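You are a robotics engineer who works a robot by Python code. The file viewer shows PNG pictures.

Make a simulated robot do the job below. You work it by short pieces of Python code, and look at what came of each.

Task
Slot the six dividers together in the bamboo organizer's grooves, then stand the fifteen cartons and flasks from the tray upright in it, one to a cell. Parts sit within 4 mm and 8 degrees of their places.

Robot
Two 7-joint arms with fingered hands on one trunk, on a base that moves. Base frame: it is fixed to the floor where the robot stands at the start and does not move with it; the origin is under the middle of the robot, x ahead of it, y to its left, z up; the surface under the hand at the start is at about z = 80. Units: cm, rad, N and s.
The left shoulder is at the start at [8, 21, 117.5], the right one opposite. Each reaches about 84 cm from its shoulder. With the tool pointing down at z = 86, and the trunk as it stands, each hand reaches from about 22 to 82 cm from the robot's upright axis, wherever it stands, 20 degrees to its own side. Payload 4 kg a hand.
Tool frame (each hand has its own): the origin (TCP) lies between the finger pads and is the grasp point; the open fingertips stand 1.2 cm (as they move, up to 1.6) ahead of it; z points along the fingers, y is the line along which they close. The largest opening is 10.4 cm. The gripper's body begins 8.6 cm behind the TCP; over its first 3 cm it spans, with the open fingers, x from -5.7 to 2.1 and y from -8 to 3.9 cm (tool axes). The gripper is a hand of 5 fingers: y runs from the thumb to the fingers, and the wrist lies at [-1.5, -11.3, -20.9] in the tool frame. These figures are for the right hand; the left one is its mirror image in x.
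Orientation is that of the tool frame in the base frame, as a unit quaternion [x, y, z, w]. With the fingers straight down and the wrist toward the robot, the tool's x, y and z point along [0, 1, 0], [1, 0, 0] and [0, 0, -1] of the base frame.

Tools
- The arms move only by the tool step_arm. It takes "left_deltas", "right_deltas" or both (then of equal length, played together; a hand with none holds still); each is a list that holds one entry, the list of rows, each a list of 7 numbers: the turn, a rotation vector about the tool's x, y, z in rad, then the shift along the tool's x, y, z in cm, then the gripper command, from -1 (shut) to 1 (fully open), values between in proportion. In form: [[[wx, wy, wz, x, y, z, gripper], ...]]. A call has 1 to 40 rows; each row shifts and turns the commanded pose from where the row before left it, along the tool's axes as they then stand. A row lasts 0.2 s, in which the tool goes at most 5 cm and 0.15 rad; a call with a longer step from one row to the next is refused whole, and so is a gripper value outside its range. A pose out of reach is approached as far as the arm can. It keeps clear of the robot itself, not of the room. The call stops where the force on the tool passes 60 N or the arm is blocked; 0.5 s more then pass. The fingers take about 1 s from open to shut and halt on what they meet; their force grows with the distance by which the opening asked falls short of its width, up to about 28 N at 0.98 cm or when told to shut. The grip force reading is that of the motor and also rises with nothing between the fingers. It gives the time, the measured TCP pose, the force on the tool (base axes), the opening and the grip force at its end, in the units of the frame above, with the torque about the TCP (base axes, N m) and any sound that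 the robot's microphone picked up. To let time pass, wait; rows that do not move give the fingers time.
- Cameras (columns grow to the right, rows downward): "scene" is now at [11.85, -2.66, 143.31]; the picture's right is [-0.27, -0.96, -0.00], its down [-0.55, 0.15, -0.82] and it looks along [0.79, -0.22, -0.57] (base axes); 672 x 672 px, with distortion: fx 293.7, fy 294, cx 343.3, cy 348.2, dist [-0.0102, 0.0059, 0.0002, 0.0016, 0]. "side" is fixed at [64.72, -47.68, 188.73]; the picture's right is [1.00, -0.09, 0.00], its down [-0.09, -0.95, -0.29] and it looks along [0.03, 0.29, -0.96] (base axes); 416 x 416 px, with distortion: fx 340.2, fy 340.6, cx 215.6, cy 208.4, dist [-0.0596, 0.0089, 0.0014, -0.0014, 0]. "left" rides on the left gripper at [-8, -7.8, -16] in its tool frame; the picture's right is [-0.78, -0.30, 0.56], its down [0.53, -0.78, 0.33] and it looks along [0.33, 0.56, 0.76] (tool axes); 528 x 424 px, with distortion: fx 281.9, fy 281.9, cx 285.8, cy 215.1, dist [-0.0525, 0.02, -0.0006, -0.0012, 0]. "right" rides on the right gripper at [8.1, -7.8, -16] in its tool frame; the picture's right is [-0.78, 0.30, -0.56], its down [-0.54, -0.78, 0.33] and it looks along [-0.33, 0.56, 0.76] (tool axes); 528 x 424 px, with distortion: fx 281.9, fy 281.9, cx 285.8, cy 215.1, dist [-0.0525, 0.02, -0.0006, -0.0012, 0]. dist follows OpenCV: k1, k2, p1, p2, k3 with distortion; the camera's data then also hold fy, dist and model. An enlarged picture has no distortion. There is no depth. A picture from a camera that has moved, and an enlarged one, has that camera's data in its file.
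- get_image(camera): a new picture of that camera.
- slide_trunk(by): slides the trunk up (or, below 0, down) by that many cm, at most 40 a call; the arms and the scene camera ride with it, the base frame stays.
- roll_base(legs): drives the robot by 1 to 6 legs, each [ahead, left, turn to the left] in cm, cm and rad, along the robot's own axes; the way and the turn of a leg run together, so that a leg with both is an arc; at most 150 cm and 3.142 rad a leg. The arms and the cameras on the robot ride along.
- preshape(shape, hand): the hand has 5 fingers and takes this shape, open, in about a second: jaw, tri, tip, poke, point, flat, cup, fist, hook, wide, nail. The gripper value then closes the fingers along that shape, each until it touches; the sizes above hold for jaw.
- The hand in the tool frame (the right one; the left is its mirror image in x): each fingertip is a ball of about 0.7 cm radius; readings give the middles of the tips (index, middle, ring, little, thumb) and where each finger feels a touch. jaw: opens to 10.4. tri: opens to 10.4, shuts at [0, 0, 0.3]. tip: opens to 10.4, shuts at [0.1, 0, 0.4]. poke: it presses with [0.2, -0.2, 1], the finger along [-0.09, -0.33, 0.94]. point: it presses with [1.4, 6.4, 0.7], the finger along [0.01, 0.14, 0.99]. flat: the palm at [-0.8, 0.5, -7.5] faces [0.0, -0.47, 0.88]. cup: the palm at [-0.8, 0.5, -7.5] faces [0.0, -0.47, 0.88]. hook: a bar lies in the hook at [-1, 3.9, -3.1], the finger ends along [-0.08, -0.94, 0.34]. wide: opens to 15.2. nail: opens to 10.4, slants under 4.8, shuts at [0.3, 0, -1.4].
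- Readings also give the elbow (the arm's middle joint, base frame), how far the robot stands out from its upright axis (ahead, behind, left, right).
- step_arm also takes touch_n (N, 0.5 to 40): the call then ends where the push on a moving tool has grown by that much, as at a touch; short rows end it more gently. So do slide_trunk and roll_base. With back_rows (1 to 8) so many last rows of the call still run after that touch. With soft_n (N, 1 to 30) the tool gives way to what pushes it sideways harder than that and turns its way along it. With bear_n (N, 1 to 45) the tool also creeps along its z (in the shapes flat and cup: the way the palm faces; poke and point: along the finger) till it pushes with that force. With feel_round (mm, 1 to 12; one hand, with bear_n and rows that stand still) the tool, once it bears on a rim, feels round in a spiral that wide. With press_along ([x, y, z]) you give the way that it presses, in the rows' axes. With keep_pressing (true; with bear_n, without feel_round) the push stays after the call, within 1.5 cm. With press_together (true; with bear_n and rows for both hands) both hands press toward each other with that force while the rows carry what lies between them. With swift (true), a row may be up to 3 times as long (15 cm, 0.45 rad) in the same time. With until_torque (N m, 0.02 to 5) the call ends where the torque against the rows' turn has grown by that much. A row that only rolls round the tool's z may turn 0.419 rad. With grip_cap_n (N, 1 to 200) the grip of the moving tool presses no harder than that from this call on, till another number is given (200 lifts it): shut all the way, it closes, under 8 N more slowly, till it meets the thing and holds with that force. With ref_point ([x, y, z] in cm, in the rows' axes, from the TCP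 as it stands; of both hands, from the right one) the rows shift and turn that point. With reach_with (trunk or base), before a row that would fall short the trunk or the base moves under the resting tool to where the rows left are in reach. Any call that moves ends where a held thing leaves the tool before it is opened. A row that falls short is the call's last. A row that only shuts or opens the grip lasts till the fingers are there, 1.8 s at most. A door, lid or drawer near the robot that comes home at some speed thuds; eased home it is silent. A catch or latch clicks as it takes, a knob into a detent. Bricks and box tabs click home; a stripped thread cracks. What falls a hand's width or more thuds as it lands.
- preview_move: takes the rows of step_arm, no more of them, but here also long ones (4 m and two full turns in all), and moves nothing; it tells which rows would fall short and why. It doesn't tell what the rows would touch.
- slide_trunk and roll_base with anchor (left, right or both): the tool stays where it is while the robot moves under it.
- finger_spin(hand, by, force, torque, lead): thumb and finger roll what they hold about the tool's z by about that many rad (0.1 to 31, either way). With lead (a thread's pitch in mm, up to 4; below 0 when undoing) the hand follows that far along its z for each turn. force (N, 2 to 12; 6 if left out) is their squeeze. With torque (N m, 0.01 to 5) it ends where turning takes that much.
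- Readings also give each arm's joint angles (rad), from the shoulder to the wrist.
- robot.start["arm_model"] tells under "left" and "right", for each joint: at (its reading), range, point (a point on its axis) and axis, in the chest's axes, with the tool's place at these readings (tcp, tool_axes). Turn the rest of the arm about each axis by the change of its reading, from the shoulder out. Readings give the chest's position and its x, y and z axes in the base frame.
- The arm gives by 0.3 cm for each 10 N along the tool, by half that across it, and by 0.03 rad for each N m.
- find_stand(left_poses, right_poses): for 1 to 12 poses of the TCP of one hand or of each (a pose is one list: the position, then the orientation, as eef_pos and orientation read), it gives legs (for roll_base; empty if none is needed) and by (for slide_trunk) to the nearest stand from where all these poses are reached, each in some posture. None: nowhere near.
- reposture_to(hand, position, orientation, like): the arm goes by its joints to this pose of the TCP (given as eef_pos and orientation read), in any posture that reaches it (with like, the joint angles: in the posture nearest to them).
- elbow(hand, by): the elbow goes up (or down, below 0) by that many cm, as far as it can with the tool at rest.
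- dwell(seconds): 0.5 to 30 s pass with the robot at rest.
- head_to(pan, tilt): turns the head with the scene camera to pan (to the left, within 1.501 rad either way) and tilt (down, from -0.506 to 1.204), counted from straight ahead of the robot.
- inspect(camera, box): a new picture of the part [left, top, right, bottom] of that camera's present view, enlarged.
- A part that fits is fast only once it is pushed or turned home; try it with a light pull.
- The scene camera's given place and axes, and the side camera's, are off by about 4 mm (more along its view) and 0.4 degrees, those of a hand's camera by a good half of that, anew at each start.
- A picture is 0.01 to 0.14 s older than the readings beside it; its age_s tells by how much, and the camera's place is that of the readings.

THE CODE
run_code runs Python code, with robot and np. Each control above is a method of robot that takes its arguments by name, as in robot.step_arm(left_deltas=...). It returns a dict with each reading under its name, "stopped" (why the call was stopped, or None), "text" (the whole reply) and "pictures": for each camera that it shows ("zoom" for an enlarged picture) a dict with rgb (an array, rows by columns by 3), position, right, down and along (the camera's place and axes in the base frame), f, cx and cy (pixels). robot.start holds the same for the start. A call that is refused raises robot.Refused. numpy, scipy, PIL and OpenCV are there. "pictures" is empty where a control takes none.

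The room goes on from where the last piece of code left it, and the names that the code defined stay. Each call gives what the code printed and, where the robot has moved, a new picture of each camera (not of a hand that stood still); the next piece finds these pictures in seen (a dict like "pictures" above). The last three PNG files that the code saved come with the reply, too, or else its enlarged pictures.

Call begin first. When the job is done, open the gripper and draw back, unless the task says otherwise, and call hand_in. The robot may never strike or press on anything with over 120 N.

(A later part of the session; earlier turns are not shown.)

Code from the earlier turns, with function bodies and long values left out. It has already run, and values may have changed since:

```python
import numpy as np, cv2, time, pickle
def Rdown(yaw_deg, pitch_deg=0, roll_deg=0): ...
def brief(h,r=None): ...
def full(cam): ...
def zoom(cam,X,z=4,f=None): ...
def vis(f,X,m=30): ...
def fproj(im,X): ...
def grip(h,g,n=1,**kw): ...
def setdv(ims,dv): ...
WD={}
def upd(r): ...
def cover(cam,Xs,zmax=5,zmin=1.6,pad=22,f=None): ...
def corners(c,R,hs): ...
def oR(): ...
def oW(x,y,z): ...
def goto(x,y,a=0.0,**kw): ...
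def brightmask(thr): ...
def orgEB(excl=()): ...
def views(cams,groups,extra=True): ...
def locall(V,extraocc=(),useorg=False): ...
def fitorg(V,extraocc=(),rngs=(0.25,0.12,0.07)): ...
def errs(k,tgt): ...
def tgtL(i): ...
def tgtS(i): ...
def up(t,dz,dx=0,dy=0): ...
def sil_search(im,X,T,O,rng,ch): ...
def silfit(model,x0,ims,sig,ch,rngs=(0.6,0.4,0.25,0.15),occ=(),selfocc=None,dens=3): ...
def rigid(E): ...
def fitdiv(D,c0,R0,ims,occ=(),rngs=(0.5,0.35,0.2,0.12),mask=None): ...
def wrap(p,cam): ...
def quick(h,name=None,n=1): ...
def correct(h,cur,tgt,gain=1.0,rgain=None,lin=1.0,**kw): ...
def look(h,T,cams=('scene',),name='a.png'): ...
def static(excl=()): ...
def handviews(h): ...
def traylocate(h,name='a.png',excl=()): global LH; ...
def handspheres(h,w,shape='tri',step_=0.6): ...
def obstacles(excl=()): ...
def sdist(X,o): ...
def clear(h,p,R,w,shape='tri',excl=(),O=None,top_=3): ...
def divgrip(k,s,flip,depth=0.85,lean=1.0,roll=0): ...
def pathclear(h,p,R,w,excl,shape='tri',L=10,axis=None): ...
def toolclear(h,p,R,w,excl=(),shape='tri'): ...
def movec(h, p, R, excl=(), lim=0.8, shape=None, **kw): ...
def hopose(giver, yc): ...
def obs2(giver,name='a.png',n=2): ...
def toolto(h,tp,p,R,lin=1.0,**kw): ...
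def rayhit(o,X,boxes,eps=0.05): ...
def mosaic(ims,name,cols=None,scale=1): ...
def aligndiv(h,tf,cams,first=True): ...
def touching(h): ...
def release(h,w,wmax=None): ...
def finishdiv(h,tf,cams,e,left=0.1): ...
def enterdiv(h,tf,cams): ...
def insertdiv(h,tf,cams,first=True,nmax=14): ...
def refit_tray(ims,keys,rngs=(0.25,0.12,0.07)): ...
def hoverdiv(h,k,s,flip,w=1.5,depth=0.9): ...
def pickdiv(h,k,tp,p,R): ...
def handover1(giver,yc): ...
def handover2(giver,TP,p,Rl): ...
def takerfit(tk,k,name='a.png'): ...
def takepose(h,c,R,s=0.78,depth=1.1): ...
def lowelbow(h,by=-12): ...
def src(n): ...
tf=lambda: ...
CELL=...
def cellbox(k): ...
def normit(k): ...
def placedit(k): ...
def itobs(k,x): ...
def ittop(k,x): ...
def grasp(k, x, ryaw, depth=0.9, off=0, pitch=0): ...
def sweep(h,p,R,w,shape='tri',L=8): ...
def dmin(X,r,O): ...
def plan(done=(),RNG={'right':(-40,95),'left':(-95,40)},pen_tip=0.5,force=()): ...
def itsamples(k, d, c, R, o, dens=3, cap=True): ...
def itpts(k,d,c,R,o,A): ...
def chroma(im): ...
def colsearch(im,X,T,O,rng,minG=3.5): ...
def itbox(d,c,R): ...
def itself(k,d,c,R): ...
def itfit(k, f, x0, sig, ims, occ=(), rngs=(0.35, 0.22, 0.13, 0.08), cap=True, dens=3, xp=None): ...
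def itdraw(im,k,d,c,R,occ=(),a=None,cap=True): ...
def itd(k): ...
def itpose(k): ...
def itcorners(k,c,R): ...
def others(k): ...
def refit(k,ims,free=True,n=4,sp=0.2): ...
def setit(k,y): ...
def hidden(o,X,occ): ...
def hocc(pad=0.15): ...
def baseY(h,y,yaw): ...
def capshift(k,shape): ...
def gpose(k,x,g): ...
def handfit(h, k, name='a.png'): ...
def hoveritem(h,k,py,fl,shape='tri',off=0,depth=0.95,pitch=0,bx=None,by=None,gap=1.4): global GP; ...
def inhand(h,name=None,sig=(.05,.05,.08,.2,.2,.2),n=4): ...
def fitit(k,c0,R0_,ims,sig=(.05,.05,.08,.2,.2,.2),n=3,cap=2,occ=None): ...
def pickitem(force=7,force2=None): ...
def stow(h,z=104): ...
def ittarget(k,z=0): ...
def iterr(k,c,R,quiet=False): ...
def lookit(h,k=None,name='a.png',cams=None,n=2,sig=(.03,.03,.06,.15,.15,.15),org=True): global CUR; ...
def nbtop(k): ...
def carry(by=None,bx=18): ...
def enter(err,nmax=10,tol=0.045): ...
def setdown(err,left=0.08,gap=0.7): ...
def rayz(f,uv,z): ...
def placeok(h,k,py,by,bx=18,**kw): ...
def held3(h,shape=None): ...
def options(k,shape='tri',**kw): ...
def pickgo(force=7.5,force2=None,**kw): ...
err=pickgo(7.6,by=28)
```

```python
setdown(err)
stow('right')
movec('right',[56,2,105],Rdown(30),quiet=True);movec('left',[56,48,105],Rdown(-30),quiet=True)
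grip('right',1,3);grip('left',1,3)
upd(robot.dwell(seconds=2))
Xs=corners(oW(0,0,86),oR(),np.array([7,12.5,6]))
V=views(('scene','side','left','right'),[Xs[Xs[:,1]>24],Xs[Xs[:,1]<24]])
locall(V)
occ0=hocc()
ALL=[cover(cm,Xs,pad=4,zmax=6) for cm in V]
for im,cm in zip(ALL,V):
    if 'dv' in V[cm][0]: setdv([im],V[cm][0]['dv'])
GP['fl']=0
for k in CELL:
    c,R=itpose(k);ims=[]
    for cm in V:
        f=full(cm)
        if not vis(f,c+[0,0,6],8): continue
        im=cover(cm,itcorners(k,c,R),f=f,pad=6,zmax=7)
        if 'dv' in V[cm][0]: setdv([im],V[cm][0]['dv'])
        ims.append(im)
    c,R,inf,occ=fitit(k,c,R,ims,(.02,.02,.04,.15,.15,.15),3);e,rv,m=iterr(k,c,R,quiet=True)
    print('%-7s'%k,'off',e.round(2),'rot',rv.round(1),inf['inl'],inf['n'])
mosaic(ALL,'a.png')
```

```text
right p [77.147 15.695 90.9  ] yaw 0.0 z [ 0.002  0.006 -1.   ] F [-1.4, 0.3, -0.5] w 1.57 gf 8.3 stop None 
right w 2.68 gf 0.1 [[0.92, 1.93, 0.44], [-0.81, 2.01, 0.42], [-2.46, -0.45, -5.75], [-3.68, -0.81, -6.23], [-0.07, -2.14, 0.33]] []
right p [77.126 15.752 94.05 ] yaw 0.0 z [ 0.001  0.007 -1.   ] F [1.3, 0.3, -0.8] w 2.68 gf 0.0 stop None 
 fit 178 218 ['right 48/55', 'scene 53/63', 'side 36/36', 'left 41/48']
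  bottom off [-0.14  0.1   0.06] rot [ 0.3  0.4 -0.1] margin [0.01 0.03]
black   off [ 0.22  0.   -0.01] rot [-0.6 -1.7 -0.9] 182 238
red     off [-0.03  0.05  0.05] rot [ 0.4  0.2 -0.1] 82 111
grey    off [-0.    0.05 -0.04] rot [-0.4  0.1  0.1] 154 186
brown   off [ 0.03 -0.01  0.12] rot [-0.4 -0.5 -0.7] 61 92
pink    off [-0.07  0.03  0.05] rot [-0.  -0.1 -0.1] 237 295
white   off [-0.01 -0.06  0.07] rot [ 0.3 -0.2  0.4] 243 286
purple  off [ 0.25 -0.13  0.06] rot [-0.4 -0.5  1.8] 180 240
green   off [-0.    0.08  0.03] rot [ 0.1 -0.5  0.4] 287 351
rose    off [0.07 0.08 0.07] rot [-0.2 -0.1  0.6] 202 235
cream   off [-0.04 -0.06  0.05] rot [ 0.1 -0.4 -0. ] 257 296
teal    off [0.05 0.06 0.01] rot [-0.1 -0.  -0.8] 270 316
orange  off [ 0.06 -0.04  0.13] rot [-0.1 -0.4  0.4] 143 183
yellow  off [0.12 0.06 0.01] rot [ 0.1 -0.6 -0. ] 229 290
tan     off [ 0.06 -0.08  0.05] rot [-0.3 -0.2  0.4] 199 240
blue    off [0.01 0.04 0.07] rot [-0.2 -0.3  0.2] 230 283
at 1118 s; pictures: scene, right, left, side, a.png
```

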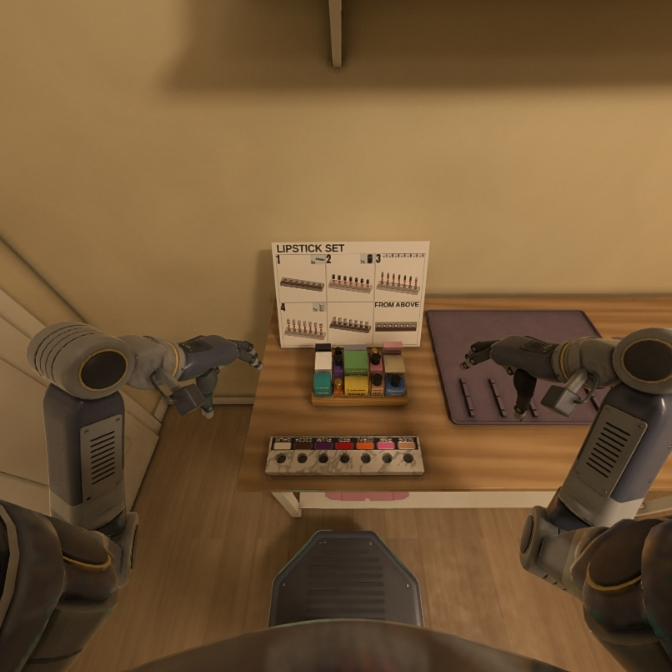

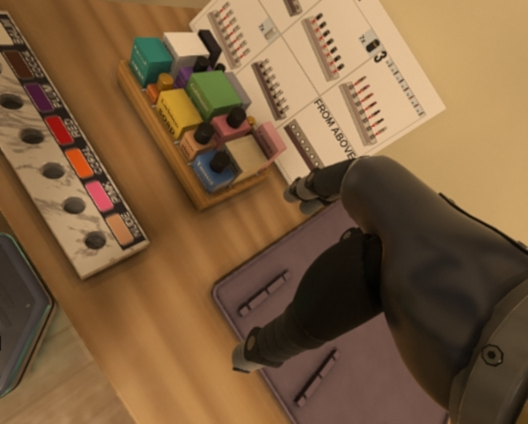

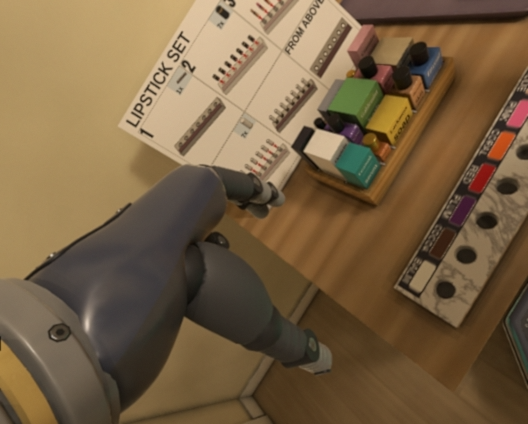

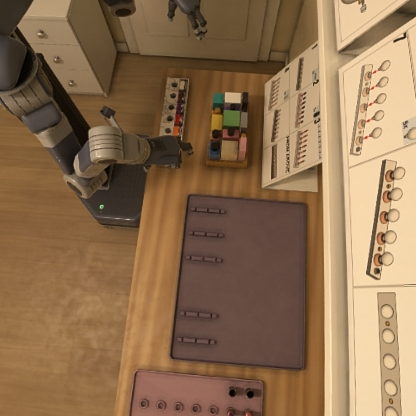

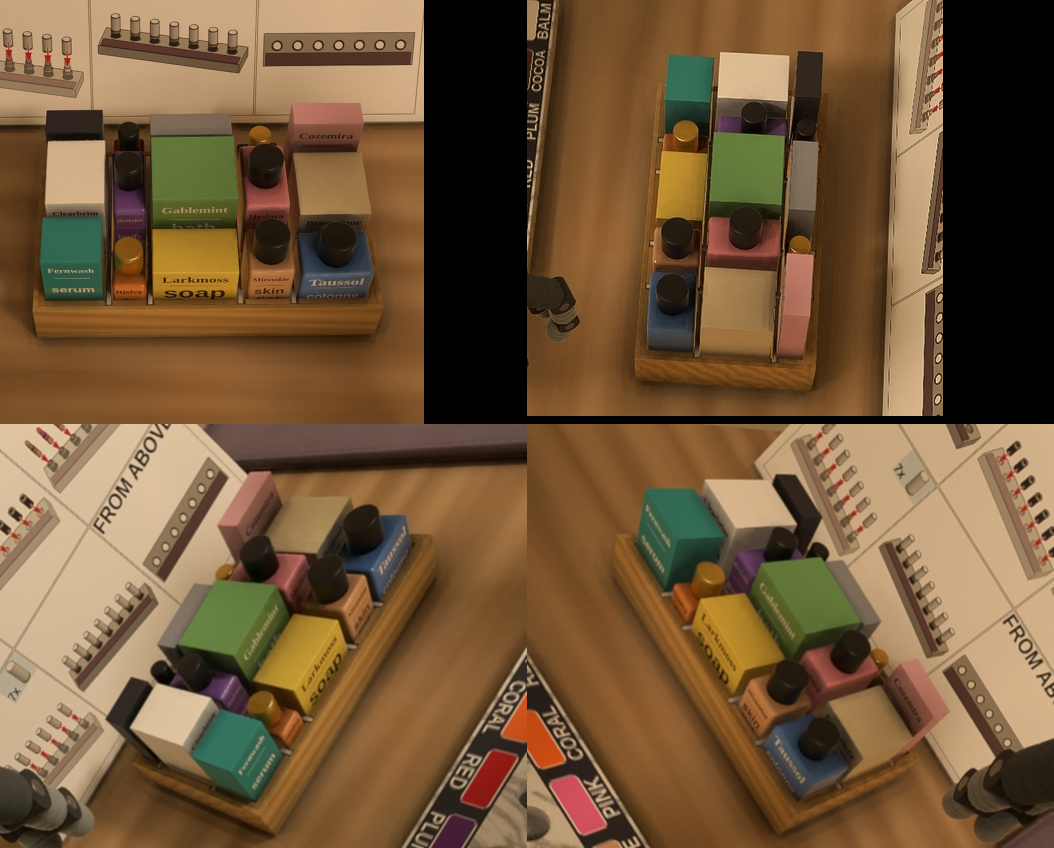

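```python
out=[]
for cm,X in(('scene',oW(-5.5,6,84)),('scene',oW(-5.5,-4,84)),('right',oW(-2,-10,84)),('left',oW(-3,9,84))):
    im=zoom(cm,X,12 if cm=='scene' else 5);setdv([im],V[cm][0]['dv']);a=np.asarray(im['rgb']).astype(np.uint8).copy()
    for k,(D,c,R) in WD.items():
        for s in(-1,1):
            P=c+R[:,0]*s*D['L']/2+[0,0,D['H']/2];uv=fproj(im,P[None])[0][0]
            if np.abs(uv).max()<3000: cv2.circle(a,(int(uv[0]),int(uv[1])),4,(0,255,0),1,cv2.LINE_AA)
    out.append(a)
mosaic(out,'a.png')
goto(6,27,0);brief('left');brief('right')
```

```text
base [ 6.134 27.351 -0.001] None
left p [ 44.079  47.343 105.05 ] yaw -30.0 z [-0.002 -0.004 -1.   ] F [0.1, -1.1, 0.7] w 9.68 gf 0.0 stop None 
right p [ 43.928   1.379 105.05 ] yaw 30.0 z [-0.004  0.002 -1.   ] F [0.5, -0.1, 0.2] w 9.63 gf 0.1 stop None
at 1123 s; pictures: scene, right, left, side, a.png
```

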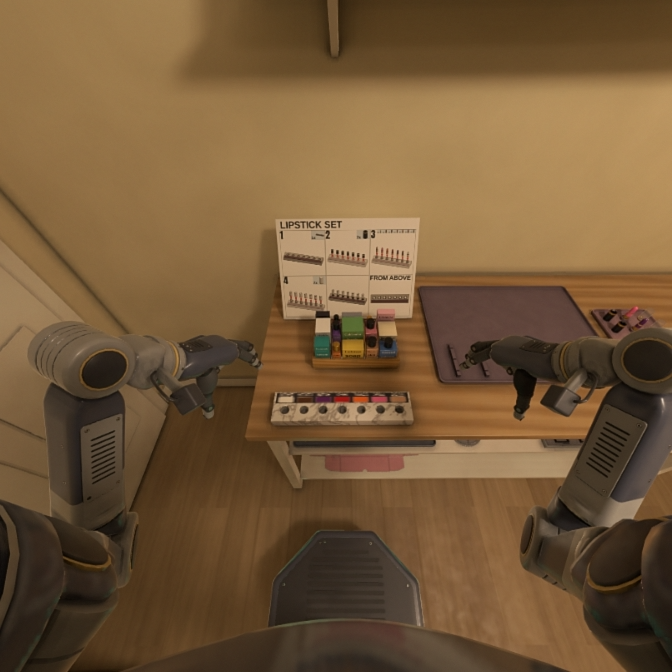

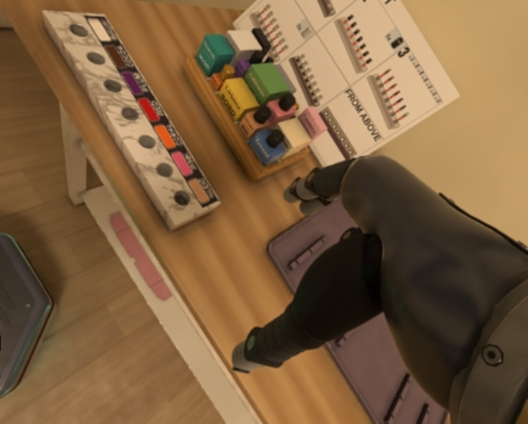

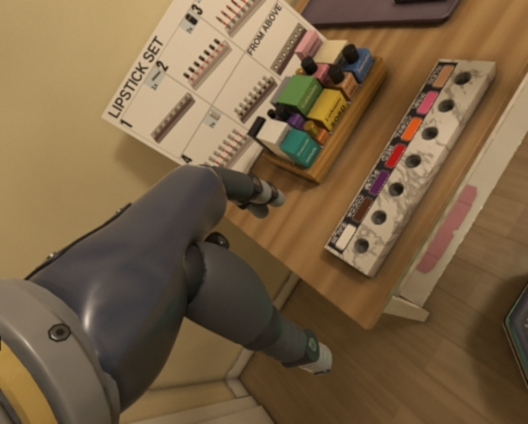

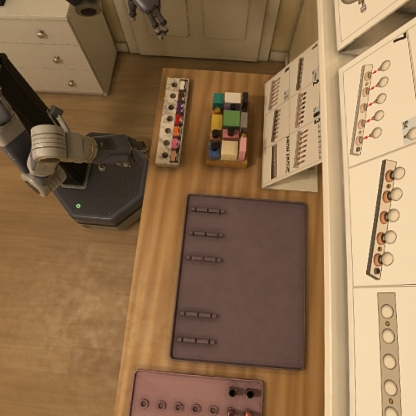

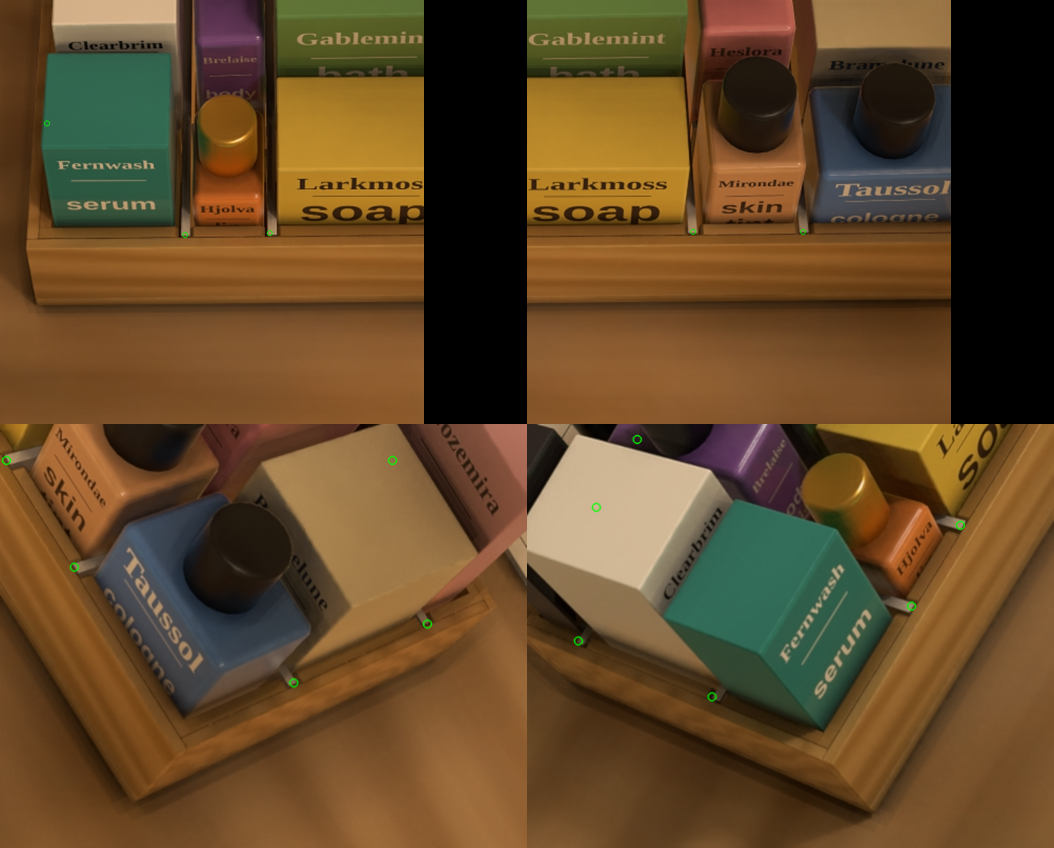

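Request:
hand_in()

```text
Handed in.
```

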